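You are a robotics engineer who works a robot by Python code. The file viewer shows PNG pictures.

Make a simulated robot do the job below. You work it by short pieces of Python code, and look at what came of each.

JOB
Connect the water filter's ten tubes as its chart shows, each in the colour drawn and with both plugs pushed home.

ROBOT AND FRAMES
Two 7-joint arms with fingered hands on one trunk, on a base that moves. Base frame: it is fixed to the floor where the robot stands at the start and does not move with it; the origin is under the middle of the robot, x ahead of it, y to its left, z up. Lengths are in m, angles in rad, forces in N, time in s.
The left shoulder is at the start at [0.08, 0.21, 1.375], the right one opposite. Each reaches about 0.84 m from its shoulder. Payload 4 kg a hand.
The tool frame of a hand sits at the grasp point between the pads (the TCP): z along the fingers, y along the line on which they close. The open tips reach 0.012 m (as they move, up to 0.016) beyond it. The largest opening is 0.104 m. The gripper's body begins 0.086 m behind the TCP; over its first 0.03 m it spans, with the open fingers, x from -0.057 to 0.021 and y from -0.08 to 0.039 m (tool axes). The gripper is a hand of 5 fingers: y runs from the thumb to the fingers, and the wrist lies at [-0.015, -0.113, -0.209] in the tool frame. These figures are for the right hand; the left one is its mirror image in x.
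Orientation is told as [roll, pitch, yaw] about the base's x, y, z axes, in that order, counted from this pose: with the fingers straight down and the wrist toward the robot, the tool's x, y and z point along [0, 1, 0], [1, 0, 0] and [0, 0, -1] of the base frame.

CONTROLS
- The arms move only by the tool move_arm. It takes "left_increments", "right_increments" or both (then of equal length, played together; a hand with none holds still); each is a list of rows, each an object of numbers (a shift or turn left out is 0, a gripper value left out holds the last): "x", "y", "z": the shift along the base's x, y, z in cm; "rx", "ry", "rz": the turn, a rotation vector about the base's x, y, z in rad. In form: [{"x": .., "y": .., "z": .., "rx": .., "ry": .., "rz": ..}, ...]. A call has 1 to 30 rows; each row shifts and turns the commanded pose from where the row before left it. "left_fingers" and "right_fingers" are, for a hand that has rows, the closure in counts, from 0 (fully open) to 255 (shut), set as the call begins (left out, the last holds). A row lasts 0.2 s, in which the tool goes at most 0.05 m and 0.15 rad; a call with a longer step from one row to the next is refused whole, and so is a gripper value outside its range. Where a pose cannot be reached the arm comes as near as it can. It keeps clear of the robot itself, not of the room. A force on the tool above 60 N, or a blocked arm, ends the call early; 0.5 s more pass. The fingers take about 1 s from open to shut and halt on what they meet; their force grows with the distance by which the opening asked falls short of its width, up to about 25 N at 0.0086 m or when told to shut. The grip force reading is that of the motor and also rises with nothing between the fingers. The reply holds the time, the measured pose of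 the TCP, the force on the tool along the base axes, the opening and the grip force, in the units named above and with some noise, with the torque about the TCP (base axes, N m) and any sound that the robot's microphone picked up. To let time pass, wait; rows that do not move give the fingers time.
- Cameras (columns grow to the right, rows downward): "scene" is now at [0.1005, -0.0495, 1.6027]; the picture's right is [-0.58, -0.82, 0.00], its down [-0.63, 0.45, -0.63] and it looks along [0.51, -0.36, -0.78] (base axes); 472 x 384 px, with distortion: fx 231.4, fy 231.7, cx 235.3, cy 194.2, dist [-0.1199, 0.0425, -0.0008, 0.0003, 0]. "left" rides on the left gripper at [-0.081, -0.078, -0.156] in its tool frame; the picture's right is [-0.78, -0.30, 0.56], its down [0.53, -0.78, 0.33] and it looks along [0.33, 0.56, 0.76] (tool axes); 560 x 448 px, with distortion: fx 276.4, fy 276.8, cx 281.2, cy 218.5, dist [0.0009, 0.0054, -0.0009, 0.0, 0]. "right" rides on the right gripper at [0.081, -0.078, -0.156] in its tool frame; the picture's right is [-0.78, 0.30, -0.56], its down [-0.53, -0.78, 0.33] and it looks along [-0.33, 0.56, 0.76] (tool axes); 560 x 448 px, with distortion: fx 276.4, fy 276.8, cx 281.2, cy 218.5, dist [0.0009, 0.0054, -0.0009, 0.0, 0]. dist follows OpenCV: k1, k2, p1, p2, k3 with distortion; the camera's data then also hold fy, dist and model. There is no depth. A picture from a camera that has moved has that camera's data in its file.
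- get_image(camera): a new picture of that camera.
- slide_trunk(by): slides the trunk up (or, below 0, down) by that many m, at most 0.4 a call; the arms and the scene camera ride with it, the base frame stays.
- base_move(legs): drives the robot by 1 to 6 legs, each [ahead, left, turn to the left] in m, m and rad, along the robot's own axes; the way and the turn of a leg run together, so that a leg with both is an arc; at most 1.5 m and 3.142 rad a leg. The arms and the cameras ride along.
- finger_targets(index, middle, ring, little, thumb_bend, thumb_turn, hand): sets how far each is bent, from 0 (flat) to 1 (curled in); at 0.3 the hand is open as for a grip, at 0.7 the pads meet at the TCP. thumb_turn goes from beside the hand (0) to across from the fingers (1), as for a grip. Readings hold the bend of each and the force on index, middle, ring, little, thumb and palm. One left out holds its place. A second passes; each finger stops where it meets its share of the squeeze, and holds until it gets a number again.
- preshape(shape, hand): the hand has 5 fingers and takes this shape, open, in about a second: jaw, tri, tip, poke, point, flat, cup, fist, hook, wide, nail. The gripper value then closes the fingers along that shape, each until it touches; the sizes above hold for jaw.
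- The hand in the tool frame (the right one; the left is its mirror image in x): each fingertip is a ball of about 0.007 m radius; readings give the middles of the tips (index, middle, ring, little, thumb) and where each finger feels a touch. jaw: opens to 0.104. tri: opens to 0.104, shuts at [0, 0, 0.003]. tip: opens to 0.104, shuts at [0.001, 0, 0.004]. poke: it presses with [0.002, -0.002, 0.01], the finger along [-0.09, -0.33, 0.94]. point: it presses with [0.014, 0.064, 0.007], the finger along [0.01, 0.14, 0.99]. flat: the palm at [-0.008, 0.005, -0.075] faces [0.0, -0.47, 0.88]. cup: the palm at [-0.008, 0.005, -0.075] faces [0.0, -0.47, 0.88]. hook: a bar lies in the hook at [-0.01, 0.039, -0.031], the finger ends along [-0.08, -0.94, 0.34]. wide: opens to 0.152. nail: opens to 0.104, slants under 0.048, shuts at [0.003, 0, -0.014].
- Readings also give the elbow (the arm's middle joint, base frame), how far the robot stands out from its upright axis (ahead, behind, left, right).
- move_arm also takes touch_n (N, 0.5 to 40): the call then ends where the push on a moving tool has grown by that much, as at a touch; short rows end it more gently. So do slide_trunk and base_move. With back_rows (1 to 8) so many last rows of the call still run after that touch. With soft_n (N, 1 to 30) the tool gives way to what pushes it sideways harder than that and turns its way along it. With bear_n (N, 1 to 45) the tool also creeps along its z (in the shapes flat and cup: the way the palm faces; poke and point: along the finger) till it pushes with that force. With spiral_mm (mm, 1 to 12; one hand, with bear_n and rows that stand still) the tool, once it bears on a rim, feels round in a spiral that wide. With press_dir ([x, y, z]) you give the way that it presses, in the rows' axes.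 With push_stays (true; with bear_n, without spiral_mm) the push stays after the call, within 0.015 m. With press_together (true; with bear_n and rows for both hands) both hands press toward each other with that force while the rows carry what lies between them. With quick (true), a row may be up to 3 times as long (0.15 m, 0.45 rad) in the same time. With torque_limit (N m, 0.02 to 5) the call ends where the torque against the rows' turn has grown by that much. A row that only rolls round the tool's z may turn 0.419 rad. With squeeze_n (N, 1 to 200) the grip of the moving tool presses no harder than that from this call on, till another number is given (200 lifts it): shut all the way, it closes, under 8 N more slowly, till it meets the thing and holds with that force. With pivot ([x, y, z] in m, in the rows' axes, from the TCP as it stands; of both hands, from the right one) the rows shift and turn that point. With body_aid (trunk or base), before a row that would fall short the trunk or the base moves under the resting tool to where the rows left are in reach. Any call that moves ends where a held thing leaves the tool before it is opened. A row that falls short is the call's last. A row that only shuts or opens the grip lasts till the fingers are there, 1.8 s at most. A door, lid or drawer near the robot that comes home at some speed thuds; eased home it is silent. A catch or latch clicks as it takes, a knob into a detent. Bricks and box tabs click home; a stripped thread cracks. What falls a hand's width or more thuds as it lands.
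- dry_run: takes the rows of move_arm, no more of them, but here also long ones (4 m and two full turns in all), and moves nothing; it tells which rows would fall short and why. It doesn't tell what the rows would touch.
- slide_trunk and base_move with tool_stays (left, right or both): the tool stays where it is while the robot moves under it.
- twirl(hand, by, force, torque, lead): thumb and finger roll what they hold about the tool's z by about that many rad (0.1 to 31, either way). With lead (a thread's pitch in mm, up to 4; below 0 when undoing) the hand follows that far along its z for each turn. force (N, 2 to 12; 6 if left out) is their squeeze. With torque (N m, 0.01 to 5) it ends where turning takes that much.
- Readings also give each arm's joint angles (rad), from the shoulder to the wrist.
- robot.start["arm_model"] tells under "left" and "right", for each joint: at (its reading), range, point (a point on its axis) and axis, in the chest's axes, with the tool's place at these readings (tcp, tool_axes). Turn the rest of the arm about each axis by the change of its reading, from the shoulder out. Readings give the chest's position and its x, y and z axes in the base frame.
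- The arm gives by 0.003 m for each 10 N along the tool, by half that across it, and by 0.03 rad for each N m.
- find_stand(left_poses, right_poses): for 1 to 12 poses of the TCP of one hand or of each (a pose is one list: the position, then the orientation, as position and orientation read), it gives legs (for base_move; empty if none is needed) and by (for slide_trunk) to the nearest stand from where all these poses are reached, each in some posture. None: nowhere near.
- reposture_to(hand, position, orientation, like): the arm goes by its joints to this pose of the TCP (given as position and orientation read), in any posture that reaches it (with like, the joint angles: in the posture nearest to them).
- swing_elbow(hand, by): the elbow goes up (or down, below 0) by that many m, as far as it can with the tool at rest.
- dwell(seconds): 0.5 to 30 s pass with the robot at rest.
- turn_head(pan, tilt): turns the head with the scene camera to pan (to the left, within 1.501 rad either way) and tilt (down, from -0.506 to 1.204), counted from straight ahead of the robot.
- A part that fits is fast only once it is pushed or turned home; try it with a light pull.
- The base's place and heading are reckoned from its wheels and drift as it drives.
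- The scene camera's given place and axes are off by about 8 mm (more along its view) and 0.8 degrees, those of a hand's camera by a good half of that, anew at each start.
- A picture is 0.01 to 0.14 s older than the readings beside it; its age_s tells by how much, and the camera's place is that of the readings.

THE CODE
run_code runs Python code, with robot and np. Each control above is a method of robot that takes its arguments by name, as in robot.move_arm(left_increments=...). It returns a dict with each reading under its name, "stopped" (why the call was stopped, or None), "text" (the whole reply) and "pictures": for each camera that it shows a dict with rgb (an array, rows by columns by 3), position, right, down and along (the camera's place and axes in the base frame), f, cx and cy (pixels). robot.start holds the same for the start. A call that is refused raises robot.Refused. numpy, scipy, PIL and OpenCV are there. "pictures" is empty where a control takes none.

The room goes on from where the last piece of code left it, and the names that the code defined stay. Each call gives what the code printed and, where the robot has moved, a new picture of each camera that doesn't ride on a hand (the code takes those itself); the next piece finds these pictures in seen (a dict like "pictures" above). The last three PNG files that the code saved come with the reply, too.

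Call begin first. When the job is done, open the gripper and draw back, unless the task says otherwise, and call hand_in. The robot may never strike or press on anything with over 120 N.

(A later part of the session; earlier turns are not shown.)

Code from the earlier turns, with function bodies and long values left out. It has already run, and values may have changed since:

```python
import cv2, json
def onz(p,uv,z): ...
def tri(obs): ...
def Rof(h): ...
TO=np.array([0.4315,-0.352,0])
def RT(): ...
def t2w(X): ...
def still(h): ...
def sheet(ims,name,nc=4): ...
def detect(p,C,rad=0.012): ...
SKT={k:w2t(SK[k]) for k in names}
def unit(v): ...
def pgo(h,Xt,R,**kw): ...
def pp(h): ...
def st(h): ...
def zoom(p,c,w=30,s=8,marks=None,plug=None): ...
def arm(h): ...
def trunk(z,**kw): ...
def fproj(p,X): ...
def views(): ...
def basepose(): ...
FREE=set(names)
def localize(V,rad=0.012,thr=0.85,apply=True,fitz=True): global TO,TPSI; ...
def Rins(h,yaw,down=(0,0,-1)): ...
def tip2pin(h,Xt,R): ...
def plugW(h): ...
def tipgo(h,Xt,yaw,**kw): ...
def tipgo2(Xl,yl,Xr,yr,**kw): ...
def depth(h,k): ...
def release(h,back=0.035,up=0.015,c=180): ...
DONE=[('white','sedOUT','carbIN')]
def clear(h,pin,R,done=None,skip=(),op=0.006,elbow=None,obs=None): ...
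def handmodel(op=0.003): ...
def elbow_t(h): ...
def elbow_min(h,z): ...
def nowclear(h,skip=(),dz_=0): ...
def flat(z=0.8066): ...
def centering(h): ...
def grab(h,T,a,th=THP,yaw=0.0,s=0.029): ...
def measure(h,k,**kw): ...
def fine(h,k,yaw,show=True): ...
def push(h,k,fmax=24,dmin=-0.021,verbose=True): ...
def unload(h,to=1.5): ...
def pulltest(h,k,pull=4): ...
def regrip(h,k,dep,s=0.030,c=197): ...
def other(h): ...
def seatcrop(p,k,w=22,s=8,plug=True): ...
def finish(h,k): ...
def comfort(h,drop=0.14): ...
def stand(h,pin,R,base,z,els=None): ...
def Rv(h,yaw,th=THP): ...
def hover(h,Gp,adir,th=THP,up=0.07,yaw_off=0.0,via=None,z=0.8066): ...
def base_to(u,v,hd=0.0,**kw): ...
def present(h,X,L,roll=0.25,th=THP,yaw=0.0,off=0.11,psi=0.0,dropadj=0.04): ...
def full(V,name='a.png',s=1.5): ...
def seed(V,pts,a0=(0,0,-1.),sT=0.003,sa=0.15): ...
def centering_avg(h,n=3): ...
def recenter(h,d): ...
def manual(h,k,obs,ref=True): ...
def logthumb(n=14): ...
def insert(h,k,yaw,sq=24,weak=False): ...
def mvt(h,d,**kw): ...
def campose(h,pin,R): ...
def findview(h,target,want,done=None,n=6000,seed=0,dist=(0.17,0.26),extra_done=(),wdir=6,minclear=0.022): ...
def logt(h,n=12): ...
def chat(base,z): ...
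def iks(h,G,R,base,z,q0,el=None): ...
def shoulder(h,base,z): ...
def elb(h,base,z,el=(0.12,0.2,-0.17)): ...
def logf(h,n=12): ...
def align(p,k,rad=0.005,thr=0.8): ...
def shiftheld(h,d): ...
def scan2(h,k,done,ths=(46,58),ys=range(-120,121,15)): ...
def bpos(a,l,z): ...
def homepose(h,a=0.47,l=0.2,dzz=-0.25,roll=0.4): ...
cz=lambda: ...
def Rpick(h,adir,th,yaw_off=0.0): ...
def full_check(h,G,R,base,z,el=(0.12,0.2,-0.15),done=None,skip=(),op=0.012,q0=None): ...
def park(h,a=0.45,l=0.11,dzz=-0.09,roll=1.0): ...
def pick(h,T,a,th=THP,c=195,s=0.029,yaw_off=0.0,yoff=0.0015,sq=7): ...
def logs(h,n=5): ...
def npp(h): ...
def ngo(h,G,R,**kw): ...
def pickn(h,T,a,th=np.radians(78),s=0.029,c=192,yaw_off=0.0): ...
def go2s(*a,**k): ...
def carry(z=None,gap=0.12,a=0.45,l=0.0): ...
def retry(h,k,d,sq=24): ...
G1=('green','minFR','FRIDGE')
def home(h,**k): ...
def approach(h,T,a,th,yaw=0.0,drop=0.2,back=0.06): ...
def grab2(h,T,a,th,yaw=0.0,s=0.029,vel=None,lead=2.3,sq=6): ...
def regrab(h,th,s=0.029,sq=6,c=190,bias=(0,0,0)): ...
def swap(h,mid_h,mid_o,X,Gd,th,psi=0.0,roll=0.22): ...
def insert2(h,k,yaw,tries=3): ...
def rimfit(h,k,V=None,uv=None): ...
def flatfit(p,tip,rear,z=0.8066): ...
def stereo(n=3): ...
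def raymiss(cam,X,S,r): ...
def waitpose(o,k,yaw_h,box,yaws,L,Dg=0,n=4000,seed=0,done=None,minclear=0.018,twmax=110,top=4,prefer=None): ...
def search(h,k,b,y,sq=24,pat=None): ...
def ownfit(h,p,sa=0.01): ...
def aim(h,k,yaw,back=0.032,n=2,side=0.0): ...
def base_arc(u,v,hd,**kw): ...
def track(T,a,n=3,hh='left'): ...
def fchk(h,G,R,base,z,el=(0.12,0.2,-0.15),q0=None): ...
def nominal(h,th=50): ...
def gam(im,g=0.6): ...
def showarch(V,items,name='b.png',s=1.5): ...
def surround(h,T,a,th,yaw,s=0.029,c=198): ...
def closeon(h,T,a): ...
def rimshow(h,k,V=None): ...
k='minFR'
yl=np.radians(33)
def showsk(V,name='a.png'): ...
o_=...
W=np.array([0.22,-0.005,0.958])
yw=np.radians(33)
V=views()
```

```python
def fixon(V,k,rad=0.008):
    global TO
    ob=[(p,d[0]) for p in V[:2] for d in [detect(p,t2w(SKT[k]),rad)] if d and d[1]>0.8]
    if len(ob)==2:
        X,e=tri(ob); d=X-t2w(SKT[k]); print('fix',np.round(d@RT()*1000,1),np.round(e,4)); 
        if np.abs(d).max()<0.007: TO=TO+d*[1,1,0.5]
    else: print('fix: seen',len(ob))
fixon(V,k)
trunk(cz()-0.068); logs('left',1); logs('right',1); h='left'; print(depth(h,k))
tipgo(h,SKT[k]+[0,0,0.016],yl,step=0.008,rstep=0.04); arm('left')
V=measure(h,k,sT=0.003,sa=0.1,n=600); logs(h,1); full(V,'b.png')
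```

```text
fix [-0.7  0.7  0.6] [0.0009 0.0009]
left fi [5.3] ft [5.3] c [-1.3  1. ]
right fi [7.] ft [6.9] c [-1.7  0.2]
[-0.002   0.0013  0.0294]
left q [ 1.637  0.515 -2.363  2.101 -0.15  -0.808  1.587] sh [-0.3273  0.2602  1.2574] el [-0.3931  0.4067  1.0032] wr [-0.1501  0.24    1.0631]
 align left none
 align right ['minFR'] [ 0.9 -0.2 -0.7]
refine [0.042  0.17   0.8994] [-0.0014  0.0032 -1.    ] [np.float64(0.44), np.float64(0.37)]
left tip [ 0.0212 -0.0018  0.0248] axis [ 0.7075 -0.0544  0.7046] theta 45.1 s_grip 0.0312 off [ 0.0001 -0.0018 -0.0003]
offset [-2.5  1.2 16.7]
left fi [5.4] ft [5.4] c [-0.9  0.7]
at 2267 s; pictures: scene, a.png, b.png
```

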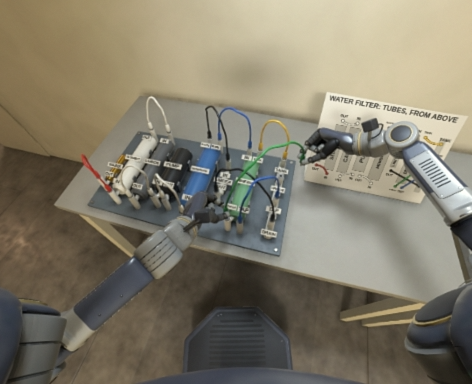

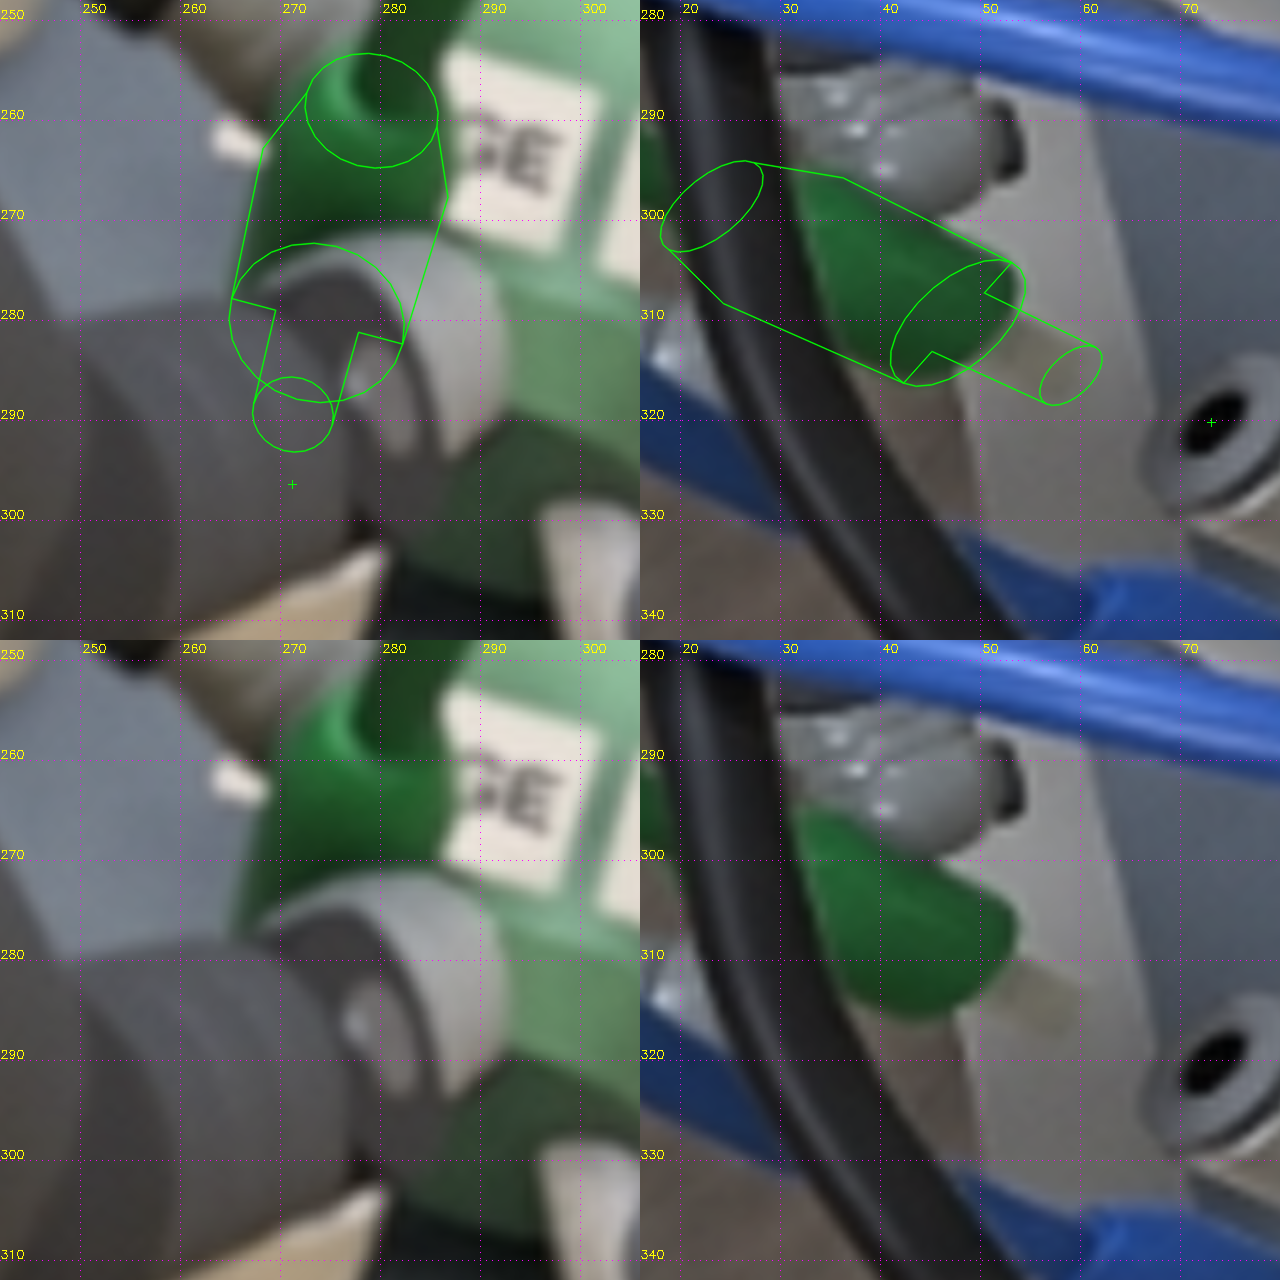

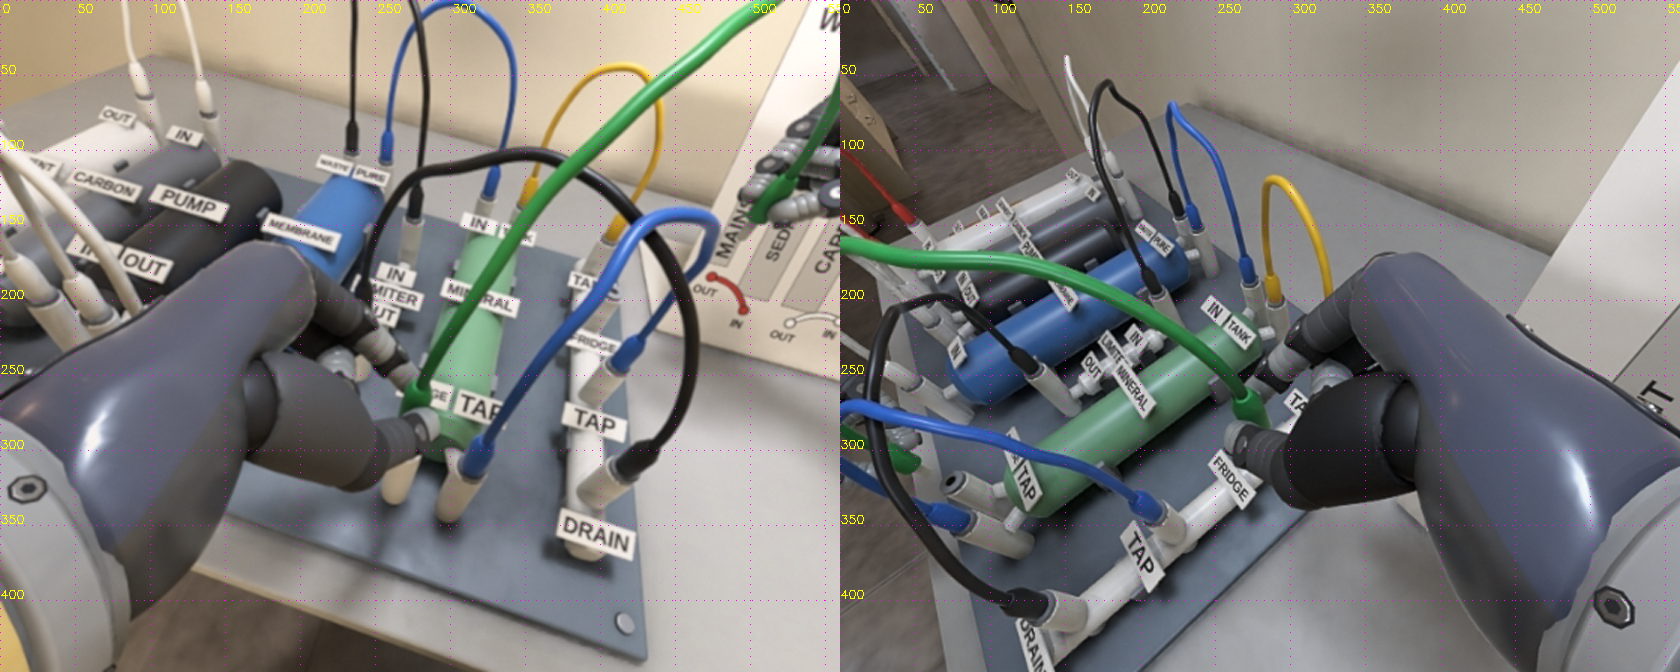

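```python
res=insert2(h,k,yl,tries=0)
if res!='snap': p=rimshow(h,k)
```

```text
align left none
 align right ['minFR'] [ 1.2 -0.1 -0.8]
refine [0.0442 0.1697 0.892 ] [ 0.024   0.0418 -0.9988] [np.float64(0.44), np.float64(0.41)]
left tip [ 0.0224 -0.0003  0.0249] axis [ 0.7196 -0.0092  0.6943] theta 46.0 s_grip 0.0317 off [ 0.0006 -0.0018 -0.0006]
offset [-0.3  0.9  9.3]
pre [0.  0.2 1.3]
push minFR deep 1.5/-0 -0.3/-0 -2.1/0 -3.4/-1 -4.5/1 -5.8/3 -7.9/5 | lat [1.1 0.8] [ 0.4 -0.2]
push minFR snap -10.5/3 -11.2/7 -11.7/7 -12.0/7 -13.1/10 -13.0/13 -17.2/10 heard: snap | lat [0.8 1.5] [-0.4 -0.1]
pull minFR F -6.0 moved mm 0.9 depth -15.4 
push minFR force -15.6/-2 -16.1/3 -14.9/5 -15.2/7 -17.3/10 -19.0/13 -19.4/15 | lat [0.  1.1] [-1.3  0.5]
RESULT minFR snap
left pp [0.0453 0.1693 0.8983] F [-1.3, -1.2, -0.1] gap 0.0081 gf 24.0 ff [22.4, 0.1, 0.1, 0.0, 23.4, 0.1] tips [-0.0007, 0.009, 0.0035] [-0.0007, -0.0126, 0.0031] [('left_touch', [[-0.002, 0.0054, 0.0024], None, None, None, [-0.0012, -0.0085, 0.0034]])]
at 2284 s; pictures: scene, a.png
```

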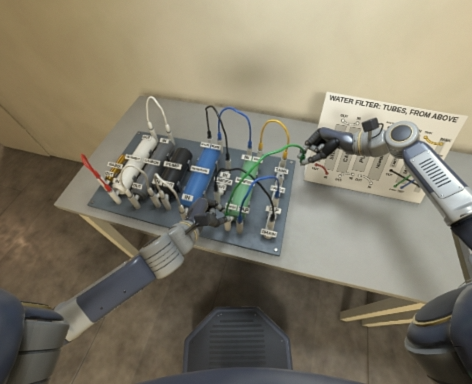

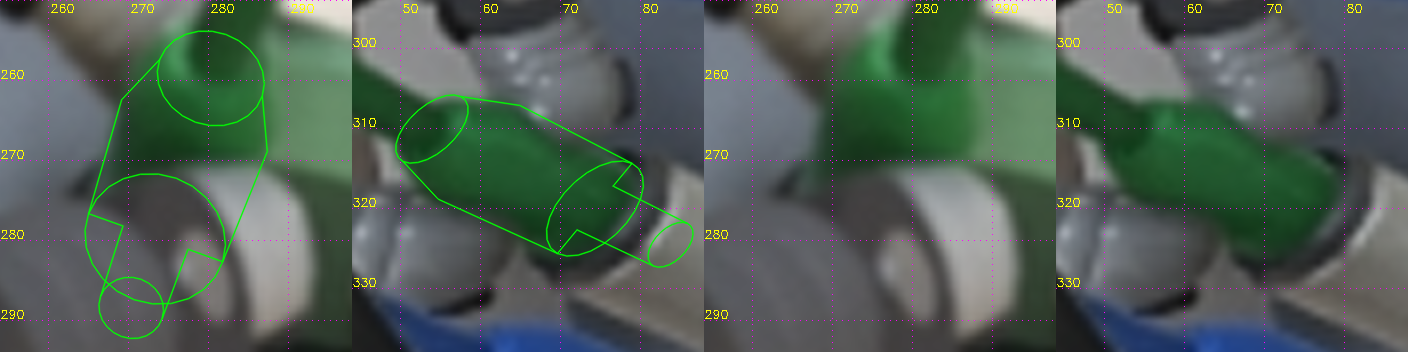

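```python
R=Rof('left'); bb=unit((R[:,2]@RT())*[1,1,0]); p0=pp('left')
for d in [-bb*0.02+[0,0,0.005], -bb*0.022+[-0.015,0,0.01], -bb*0.022+[-0.04,0,0.02]]: print(clear('left',p0+d,R,skip=[k],op=0.012))
release('left',back=0.022,up=0.005,c=196); FREE.discard('minFR')
pgo('left',pp('left')+[-0.035,0,0.01],R,step=0.012); print(nowclear('left'),pp('left'))
k='FRIDGE'; h='right'; yr=np.radians(18); logs(h,1)
tipgo(h,SKT[k]+[-0.004,-0.004,0.035],yr,step=0.01,rstep=0.04); logs(h,1); arm(h); print(nowclear(h,skip=[k]))
V=views(); showsk(V)
```

```text
(0.02, 'curl', 'arch pumpOUT')
(0.034, 'curl', 'arch pumpOUT')
(0.055, 'curl', 'plug memIN')
(0.04, 'index', 'minFR') [-0.0014  0.1894  0.9121]
right fi [7.] ft [6.9] c [0.5 0.3]
right fi [7.1] ft [7.] c [0.9 0. ]
right q [ 1.119  1.019 -1.639  1.47   1.653 -0.581  0.26 ] sh [-0.2151 -0.1444  1.2579] el [-0.061  -0.3502  1.1019] wr [ 0.163  -0.1509  1.079 ]
(0.04, 'index', 'arch minTANK')
at 2291 s; pictures: scene, a.png
```

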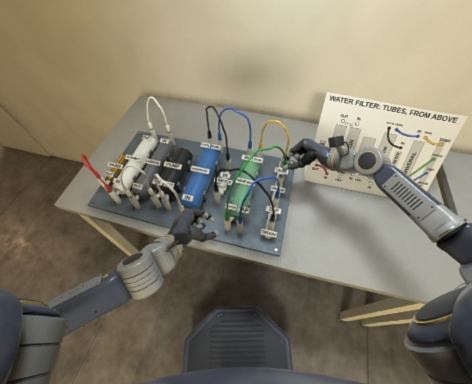

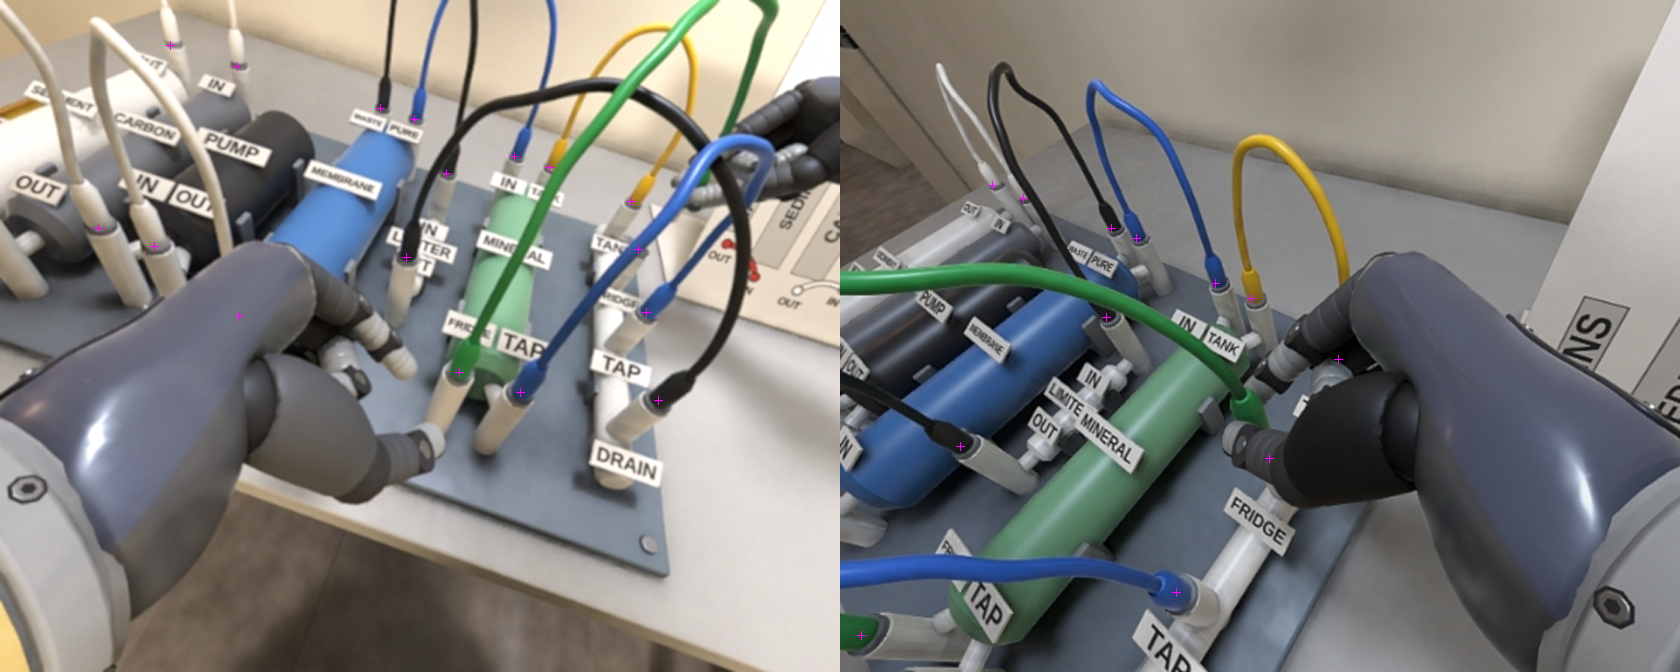

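```python
Pl=pp('left')+[-0.02,0.04,0.0]; print(clear('left',Pl,Rof('left'),op=0.012,elbow=elbow_t('left')))
pgo('left',Pl,Rof('left'),step=0.015); still('left')
tipgo(h,SKT[k]+[0,0,0.016],yr,step=0.008,rstep=0.04)
V=measure(h,k,sT=0.003,sa=0.1,n=600); logs(h,1); full(V,'b.png')
```

```text
(0.038, 'index', 'arch pumpOUT')
 align left none
 align right none
refine [0.2321 0.0426 0.8973] [-0.027  -0.0416 -0.9988] [np.float64(0.5), np.float64(0.37)]
right tip [-0.0207 -0.0016  0.0217] axis [-0.7384 -0.0647  0.6713] theta 47.7 s_grip 0.0276 off [ 0.001  -0.0019  0.0009]
offset [ 0.1 -1.4 14.6]
right fi [7.] ft [7.] c [0.5 0.6]
at 2295 s; pictures: scene, a.png, b.png
```

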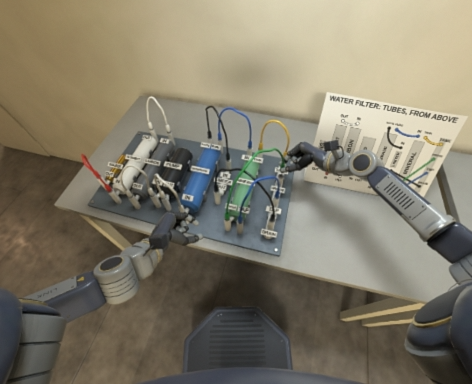

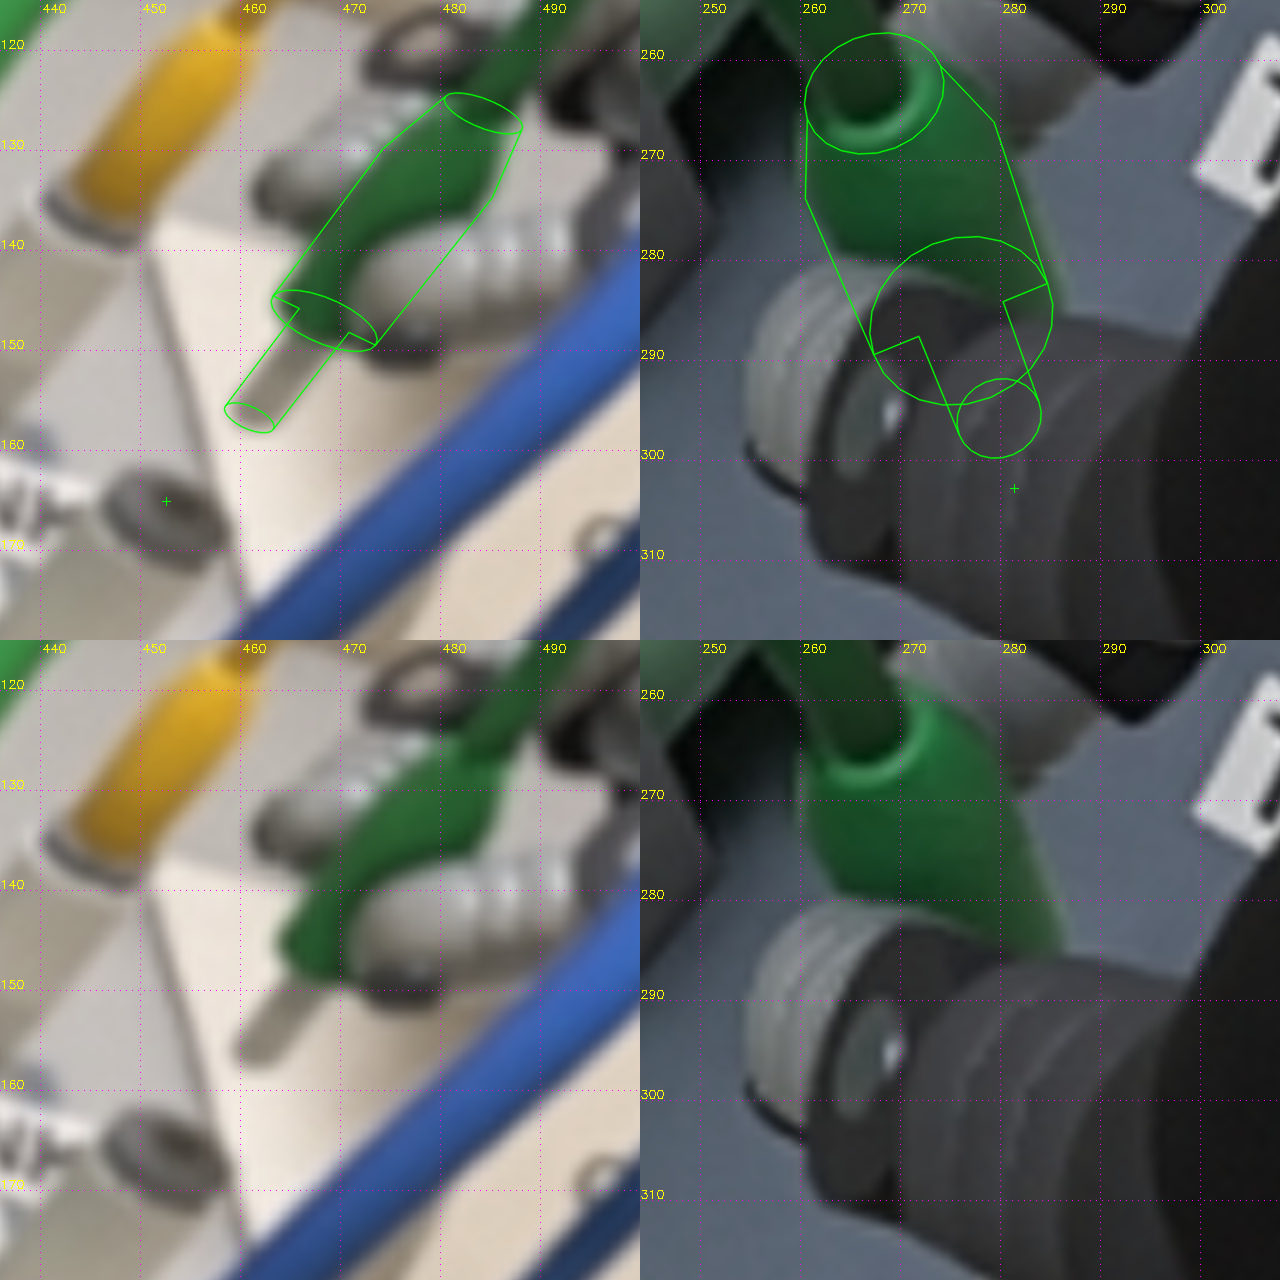

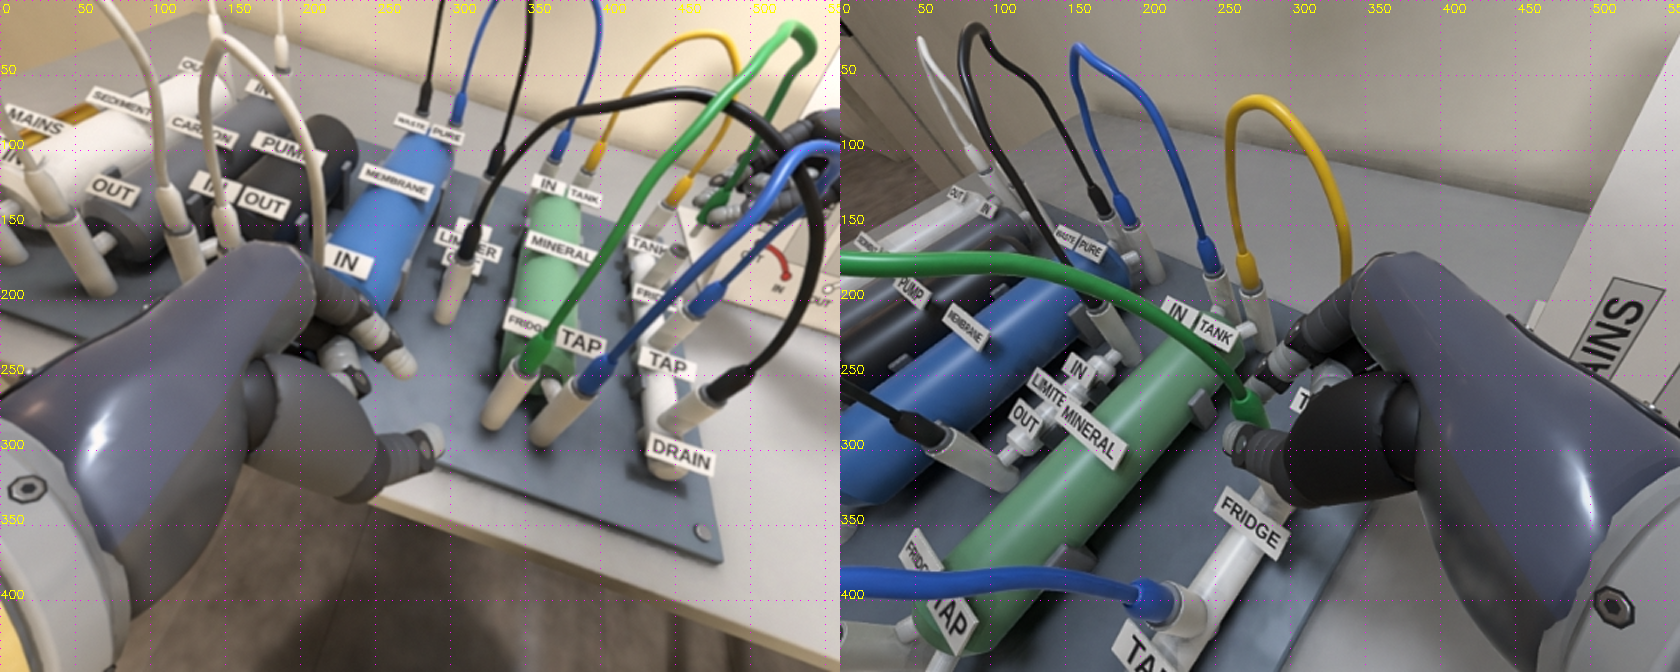

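```python
b_,y_=aim(h,k,yr); print(depth(h,k)); logs(h,1)
V=views(); p=V[0]; Tn,an=plugW(h); c=fproj(p,t2w(SKT[k]+[0,0,0.006])[None])[0]
sheet([gam(zoom(p,c,16,20,plug=(Tn,an),marks=[t2w(SKT[k])]),0.8),gam(zoom(p,c,16,20),0.8)],'a.png',2)
```

```text
refine [0.2395 0.0115 0.8929] [ 0.0004 -0.0036 -1.    ] [np.float64(0.46)]
refine [0.2396 0.0115 0.8929] [ 0.0003 -0.0037 -1.    ] [np.float64(0.46)]
aim [[-7.3, 29.6, -10.2, 0.1, -2.8, 0.0], [-7.4, 29.5, -10.2, 0.1, -2.9, 0.0]]
[0.     0.     0.0053]
right fi [6.8] ft [7.] c [1.1 0.9]
at 2299 s; pictures: scene, b.png, a.png
```

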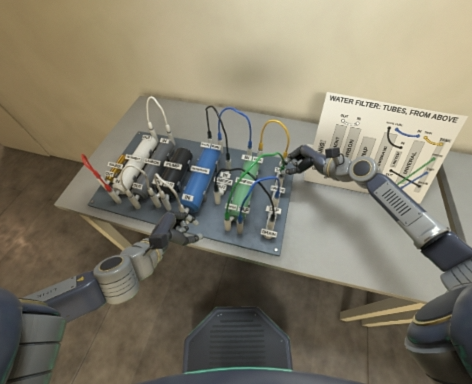

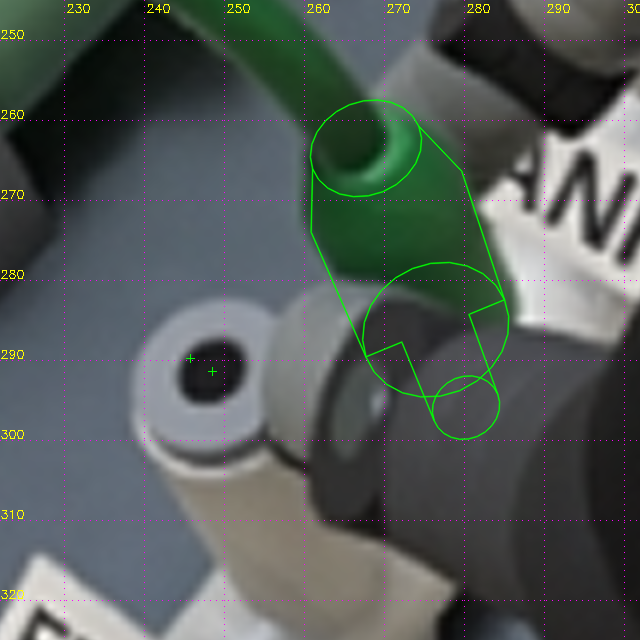

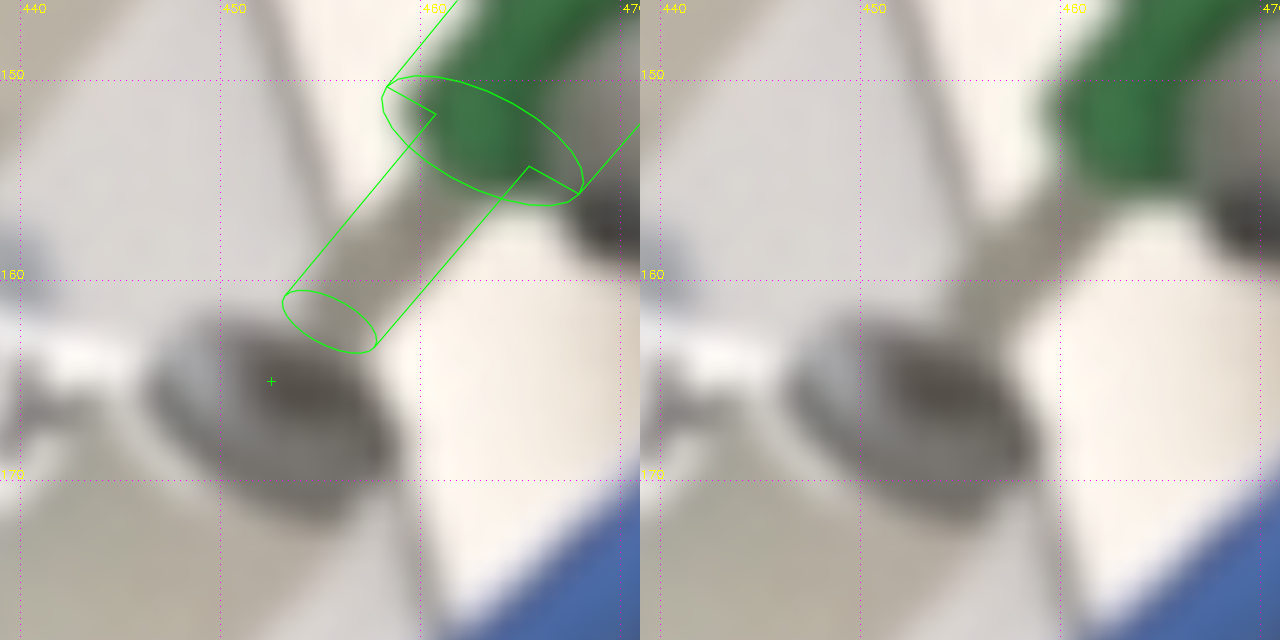

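```python
res=search(h,k,b_,y_,pat=[(0,0)]); print('RESULT',res); st(h)
V=views(); sheet([seatcrop(p,k) for p in V[:2]]+[seatcrop(p,k,plug=False) for p in V[:2]],'a.png',4)
if res!='snap': p=rimshow(h,k,V)
```

```text
(0, 0) push FRIDGE rim 4.8/-0 2.3/-1 1.0/-1 0.0/2 -0.2/4 | lat [-0.3 -1. ] [0.3 0.4]
RESULT rim
right pp [0.2326 0.0421 0.9105] F [0.4, 0.3, 3.7] gap 0.0031 gf 6.6 ff [7.7, 0.0, 0.1, 0.0, 7.4, 0.1] tips [0.002, 0.0095, 0.0051] [0.0013, -0.0134, 0.0038] [('right_touch', [[0.0022, 0.0052, 0.0059], None, None, None, [0.0018, -0.0066, 0.004]])]
 align left none
socket px [452.6 165. ]
at 2302 s; pictures: scene, a.png, b.png
```

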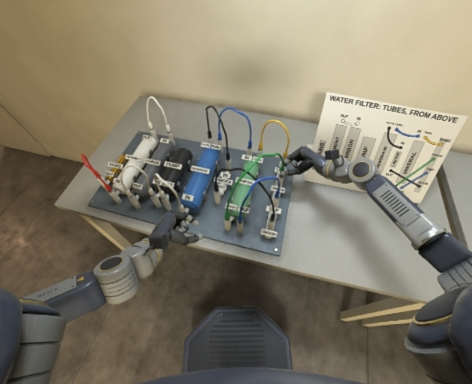

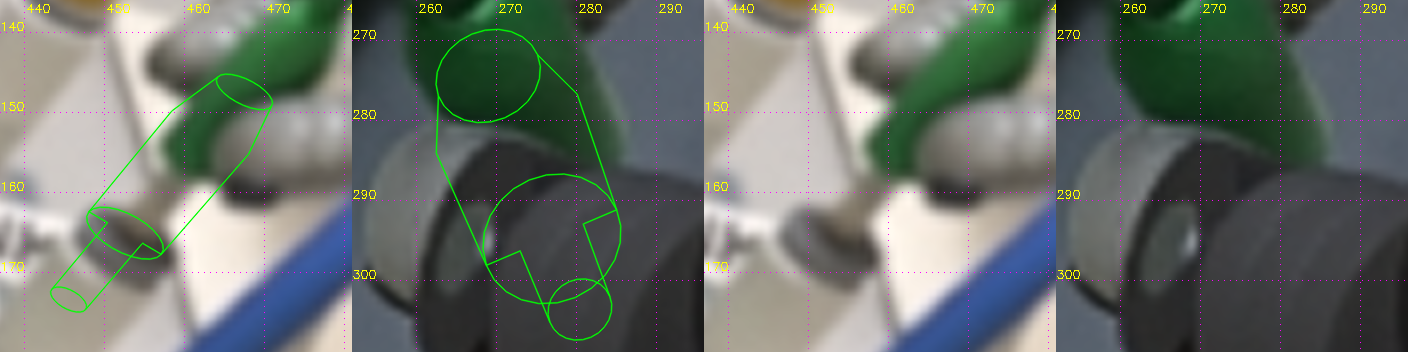

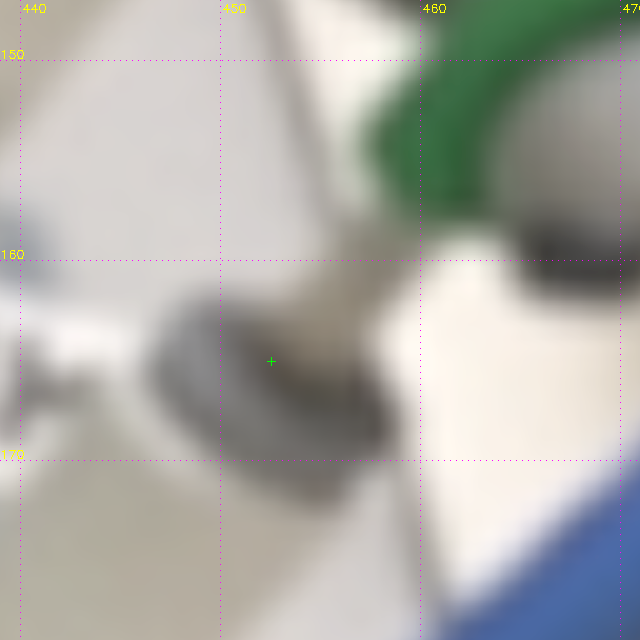

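```python
zs=t2w(SKT[k])[2]
d=(onz(p,(454.5,164.4),zs)-onz(p,(453.7,165.3),zs))@RT(); print(d)
if np.linalg.norm(d)>0.0026: d*=0.0026/np.linalg.norm(d)
res=retry(h,k,d); print('RESULT',res); st(h)
V=views(); sheet([seatcrop(p,k) for p in V[:2]]+[seatcrop(p,k,plug=False) for p in V[:2]],'a.png',4)
if res!='snap': p=rimshow(h,k,V)
```

```text
[ 0.0029 -0.0015  0.    ]
push FRIDGE deep -1.5/-1 -2.2/-1 -3.7/0 -3.2/0 -4.5/3 -6.9/6 -7.5/6 | lat [1.3 0.7] [0.6 0.2]
push FRIDGE snap -9.4/5 -9.6/8 -11.1/9 -10.8/10 -11.3/12 -14.3/15 -16.5/11 heard: snap | lat [ 2.3 -0.4] [ 0.4 -1.2]
pull FRIDGE F -4.9 moved mm 2.1 depth -15.1 
push FRIDGE force -15.4/-1 -16.2/3 -18.2/6 -18.6/11 -16.4/12 -16.9/15 | lat [ 1.7 -2.3] [-0.6 -1.2]
RESULT snap
right pp [0.2303 0.043  0.8946] F [1.0, -0.3, 0.4] gap 0.0013 gf 24.1 ff [25.7, 0.1, 0.0, 0.1, 24.5, 0.0] tips [0.0015, 0.0097, 0.005] [0.0004, -0.0124, 0.0038] [('right_touch', [[0.0014, 0.0067, 0.0038], None, None, None, [0.0002, -0.007, 0.0036]])]
at 2318 s; pictures: scene, a.png
```

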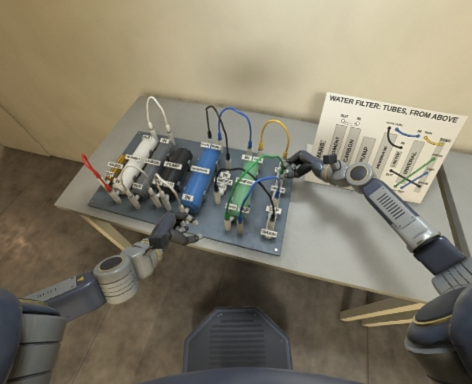

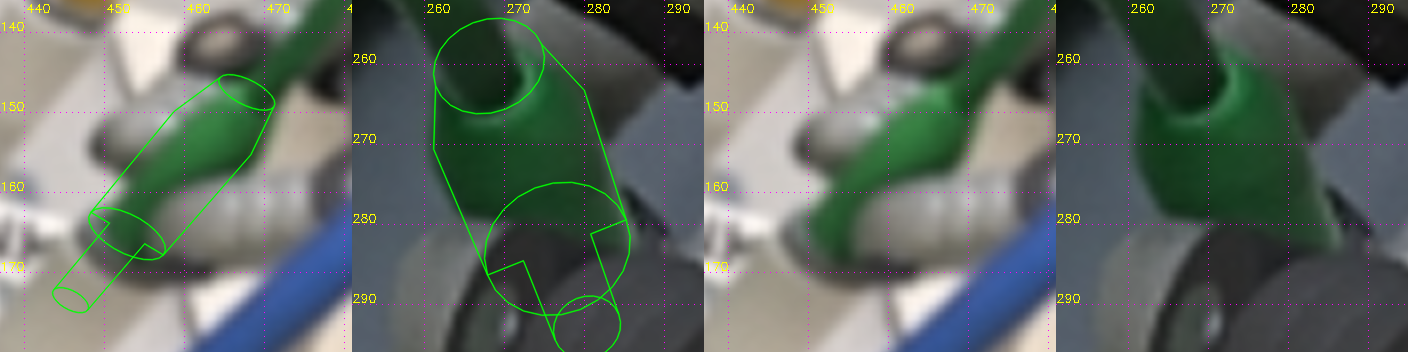

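```python
release('right',back=0.03,up=0.02,c=188); FREE.discard('FRIDGE'); DONE.append(G1); print(nowclear('right'))
pgo('right',[0.19,-0.045,0.95],Rof('right'),step=0.02); print(nowclear('right'))
pgo('left',pp('left')+[-0.04,0,0.02],Rof('left'),step=0.02); print(nowclear('left'))
still('left'); V=views(); full(V); VA1=V
```

```text
(0.021, 'index', 'plug FRIDGE')
(0.077, 'index', 'arch minFR')
Traceback (most recent call last):
  File "code334", line 3, in <module>
    pgo('left',pp('left')+[-0.04,0,0.02],Rof('left'),step=0.02); print(nowclear('left'))
    ~~~^^^^^^^^^^^^^^^^^^^^^^^^^^^^^^^^^^^^^^^^^^^^^^^^^^^^^^^^
  File "code15", line 9, in pgo
    def pgo(h,Xt,R,**kw): return goto(h,t2w(Xt)-R@PIN[h],R,**kw)
                                 ~~~~^^^^^^^^^^^^^^^^^^^^^^^^^^^
  File "code33", line 14, in goto
    if not ok: chk(h,p,R)
               ~~~^^^^^^^
  File "code33", line 5, in chk
    if np.linalg.norm(e)>tol or np.linalg.norm(er)>rtol: raise Halt(f'{h} short {e} {er} q={qof(h)}')
                                                         ^^^^^^^^^^^^^^^^^^^^^^^^^^^^^^^^^^^^^^^^^^^^
Halt: left short [ 0.0276 -0.0057 -0.0114] [0. 0. 0.] q=[ 1.705  1.028 -2.566  2.206 -0.398 -0.552  2.161]
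at 2324 s; pictures: scene
```

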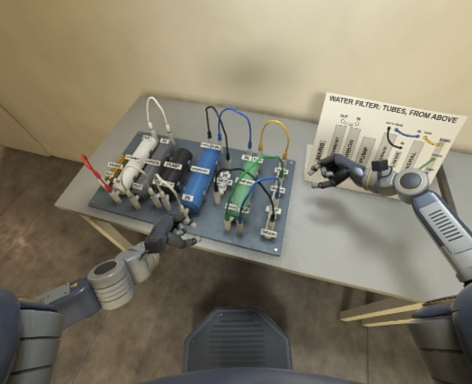

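```python
st('left'); print([nowclear('left',dz_=z_) for z_ in (0,0.04,0.08,0.12,0.16)],[nowclear('right',dz_=z_) for z_ in (0,0.05,0.1)])
V=views(); full(V); VA1=V
def seats(V,ks,name,w=22,s=7,nc=5):
    ims=[]
    for p,kk in ks:
        c=fproj(V[p],t2w(SKT[kk]+[0,0,0.008])[None])[0]; im=gam(zoom(V[p],c,w,s),0.8).copy(); cv2.putText(im,kk,(4,im.shape[0]-8),0,0.6,(255,0,0),2); ims.append(im)
    while len(ims)%nc: ims.append(np.zeros_like(ims[0]))
    sheet(ims,name,nc)
for i in (0,1): print(i,{kk:np.round(fproj(V[i],t2w(SKT[kk])[None])[0]).tolist() for kk in SKT})
```

```text
left pp [-0.0335  0.2279  0.9193] F [-0.5, 0.9, -0.2] gap 0.026 gf 0.0 ff [0.0, 0.1, 0.0, 0.0, 0.0, 0.0] tips [0.0006, 0.0196, 0.0037] [0.0001, -0.0201, 0.0031] [('left_touch', [[-0.002, 0.0054, 0.0024], None, None, None, [-0.0012, -0.0085, 0.0034]])]
[(0.052, 'index', 'arch pumpOUT'), (0.057, 'index', 'arch pumpOUT'), (0.069, 'index', 'arch pumpOUT'), (0.084, 'curl', 'arch pumpOUT'), (0.103, 'curl', 'arch pumpOUT')] [(0.077, 'index', 'arch minFR'), (0.084, 'index', 'arch minFR'), (0.102, 'index', 'arch minFR')]
0 {'mainsOUT': [-46.0, 83.0], 'sedIN': [-19.0, 120.0], 'carbOUT': [51.0, 144.0], 'pumpIN': [127.0, 151.0], 'pumpOUT': [161.0, 162.0], 'memIN': [218.0, 205.0], 'minFR': [351.0, 240.0], 'minTAP': [388.0, 252.0], 'sedOUT': [149.0, 35.0], 'carbIN': [191.0, 49.0], 'memW': [282.0, 76.0], 'memP': [304.0, 83.0], 'minIN': [368.0, 106.0], 'minTANK': [390.0, 113.0], 'limIN': [327.0, 117.0], 'limOUT': [311.0, 170.0], 'TANK': [443.0, 135.0], 'FRIDGE': [450.0, 165.0], 'TAP': [458.0, 204.0], 'DRAIN': [470.0, 257.0]}
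1 {'mainsOUT': [-36.0, 178.0], 'sedIN': [-52.0, 203.0], 'carbOUT': [-43.0, 219.0], 'pumpIN': [-15.0, 224.0], 'pumpOUT': [-8.0, 234.0], 'memIN': [-18.0, 274.0], 'minFR': [30.0, 325.0], 'minTAP': [43.0, 347.0], 'sedOUT': [105.0, 117.0], 'carbIN': [123.0, 123.0], 'memW': [172.0, 137.0], 'memP': [185.0, 141.0], 'minIN': [226.0, 161.0], 'minTANK': [245.0, 168.0], 'limIN': [165.0, 180.0], 'limOUT': [82.0, 243.0], 'TANK': [287.0, 194.0], 'FRIDGE': [245.0, 240.0], 'TAP': [190.0, 299.0], 'DRAIN': [117.0, 378.0]}
at 2324 s; pictures: a.png
```

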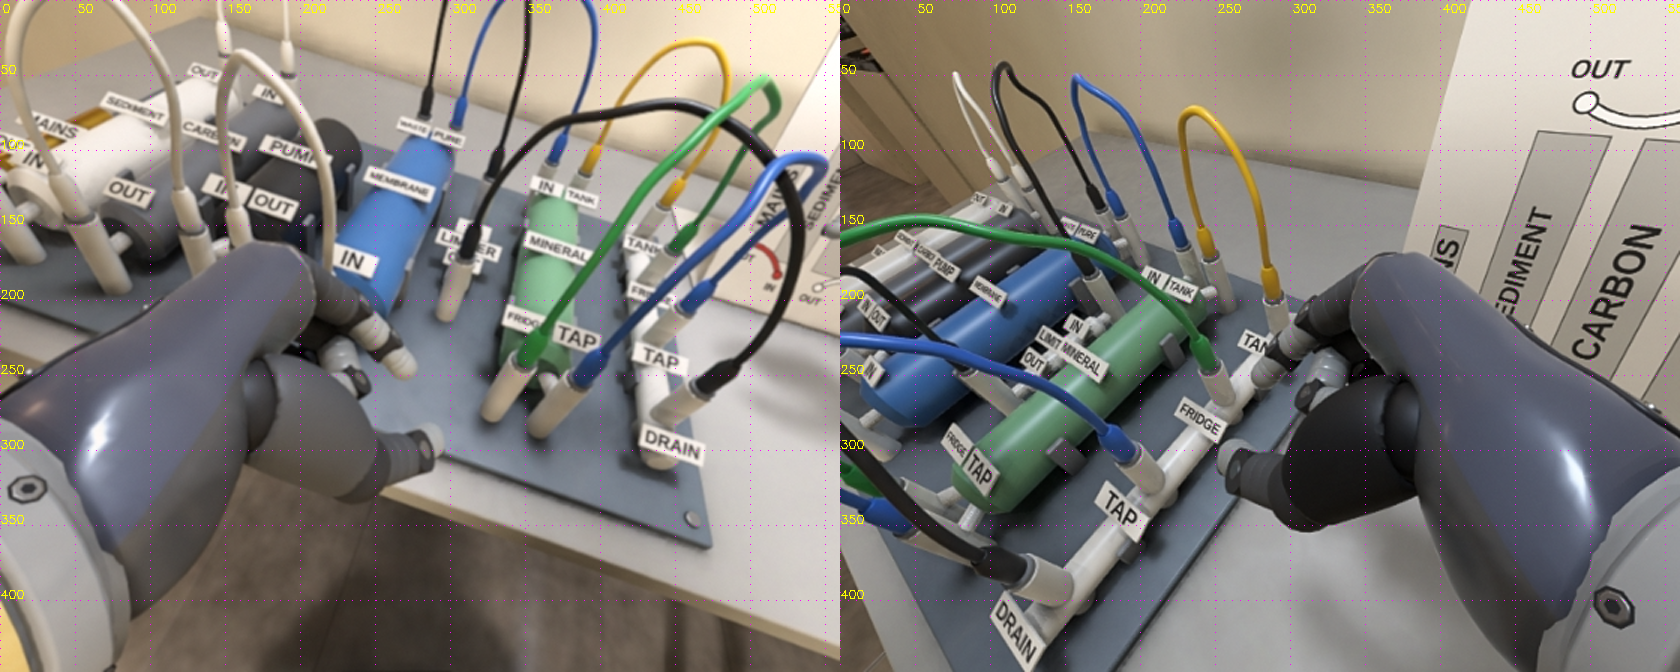

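```python
seats(V,[(0,x) for x in ['carbOUT','pumpIN','pumpOUT','minFR','minTAP','limOUT','DRAIN','TAP','FRIDGE','TANK']]+[(1,x) for x in ['minTANK','minIN','memP','memW','limIN']],'a.png',w=20,s=8)
trunk(1.44); print(nowclear('left'),nowclear('right'))
base_to(-0.42,0.03,0.27); base_arc(-0.42,0.3,0.0)
arm('left'); arm('right'); print(pp('left'),pp('right'))
```

```text
(0.116, 'curl', 'arch pumpOUT') (0.152, 'index', 'arch minFR')
base [-0.416  0.029  0.263]
base [-0.422  0.306 -0.001] None []
left q [ 1.714  1.03  -2.564  2.211 -0.384 -0.55   2.145] sh [-0.3407  0.5165  1.4402] el [-0.3892  0.7777  1.2995] wr [-0.2278  0.532   1.2363]
right q [ 1.463  0.948 -1.656  1.567  1.801 -0.749 -0.035] sh [-0.341   0.0965  1.441 ] el [-0.3345 -0.1492  1.2679] wr [-0.0405 -0.0871  1.2581]
[-0.0663  0.4075  1.1013] [0.0747 0.0838 1.1317]
at 2330 s; pictures: scene, a.png
```

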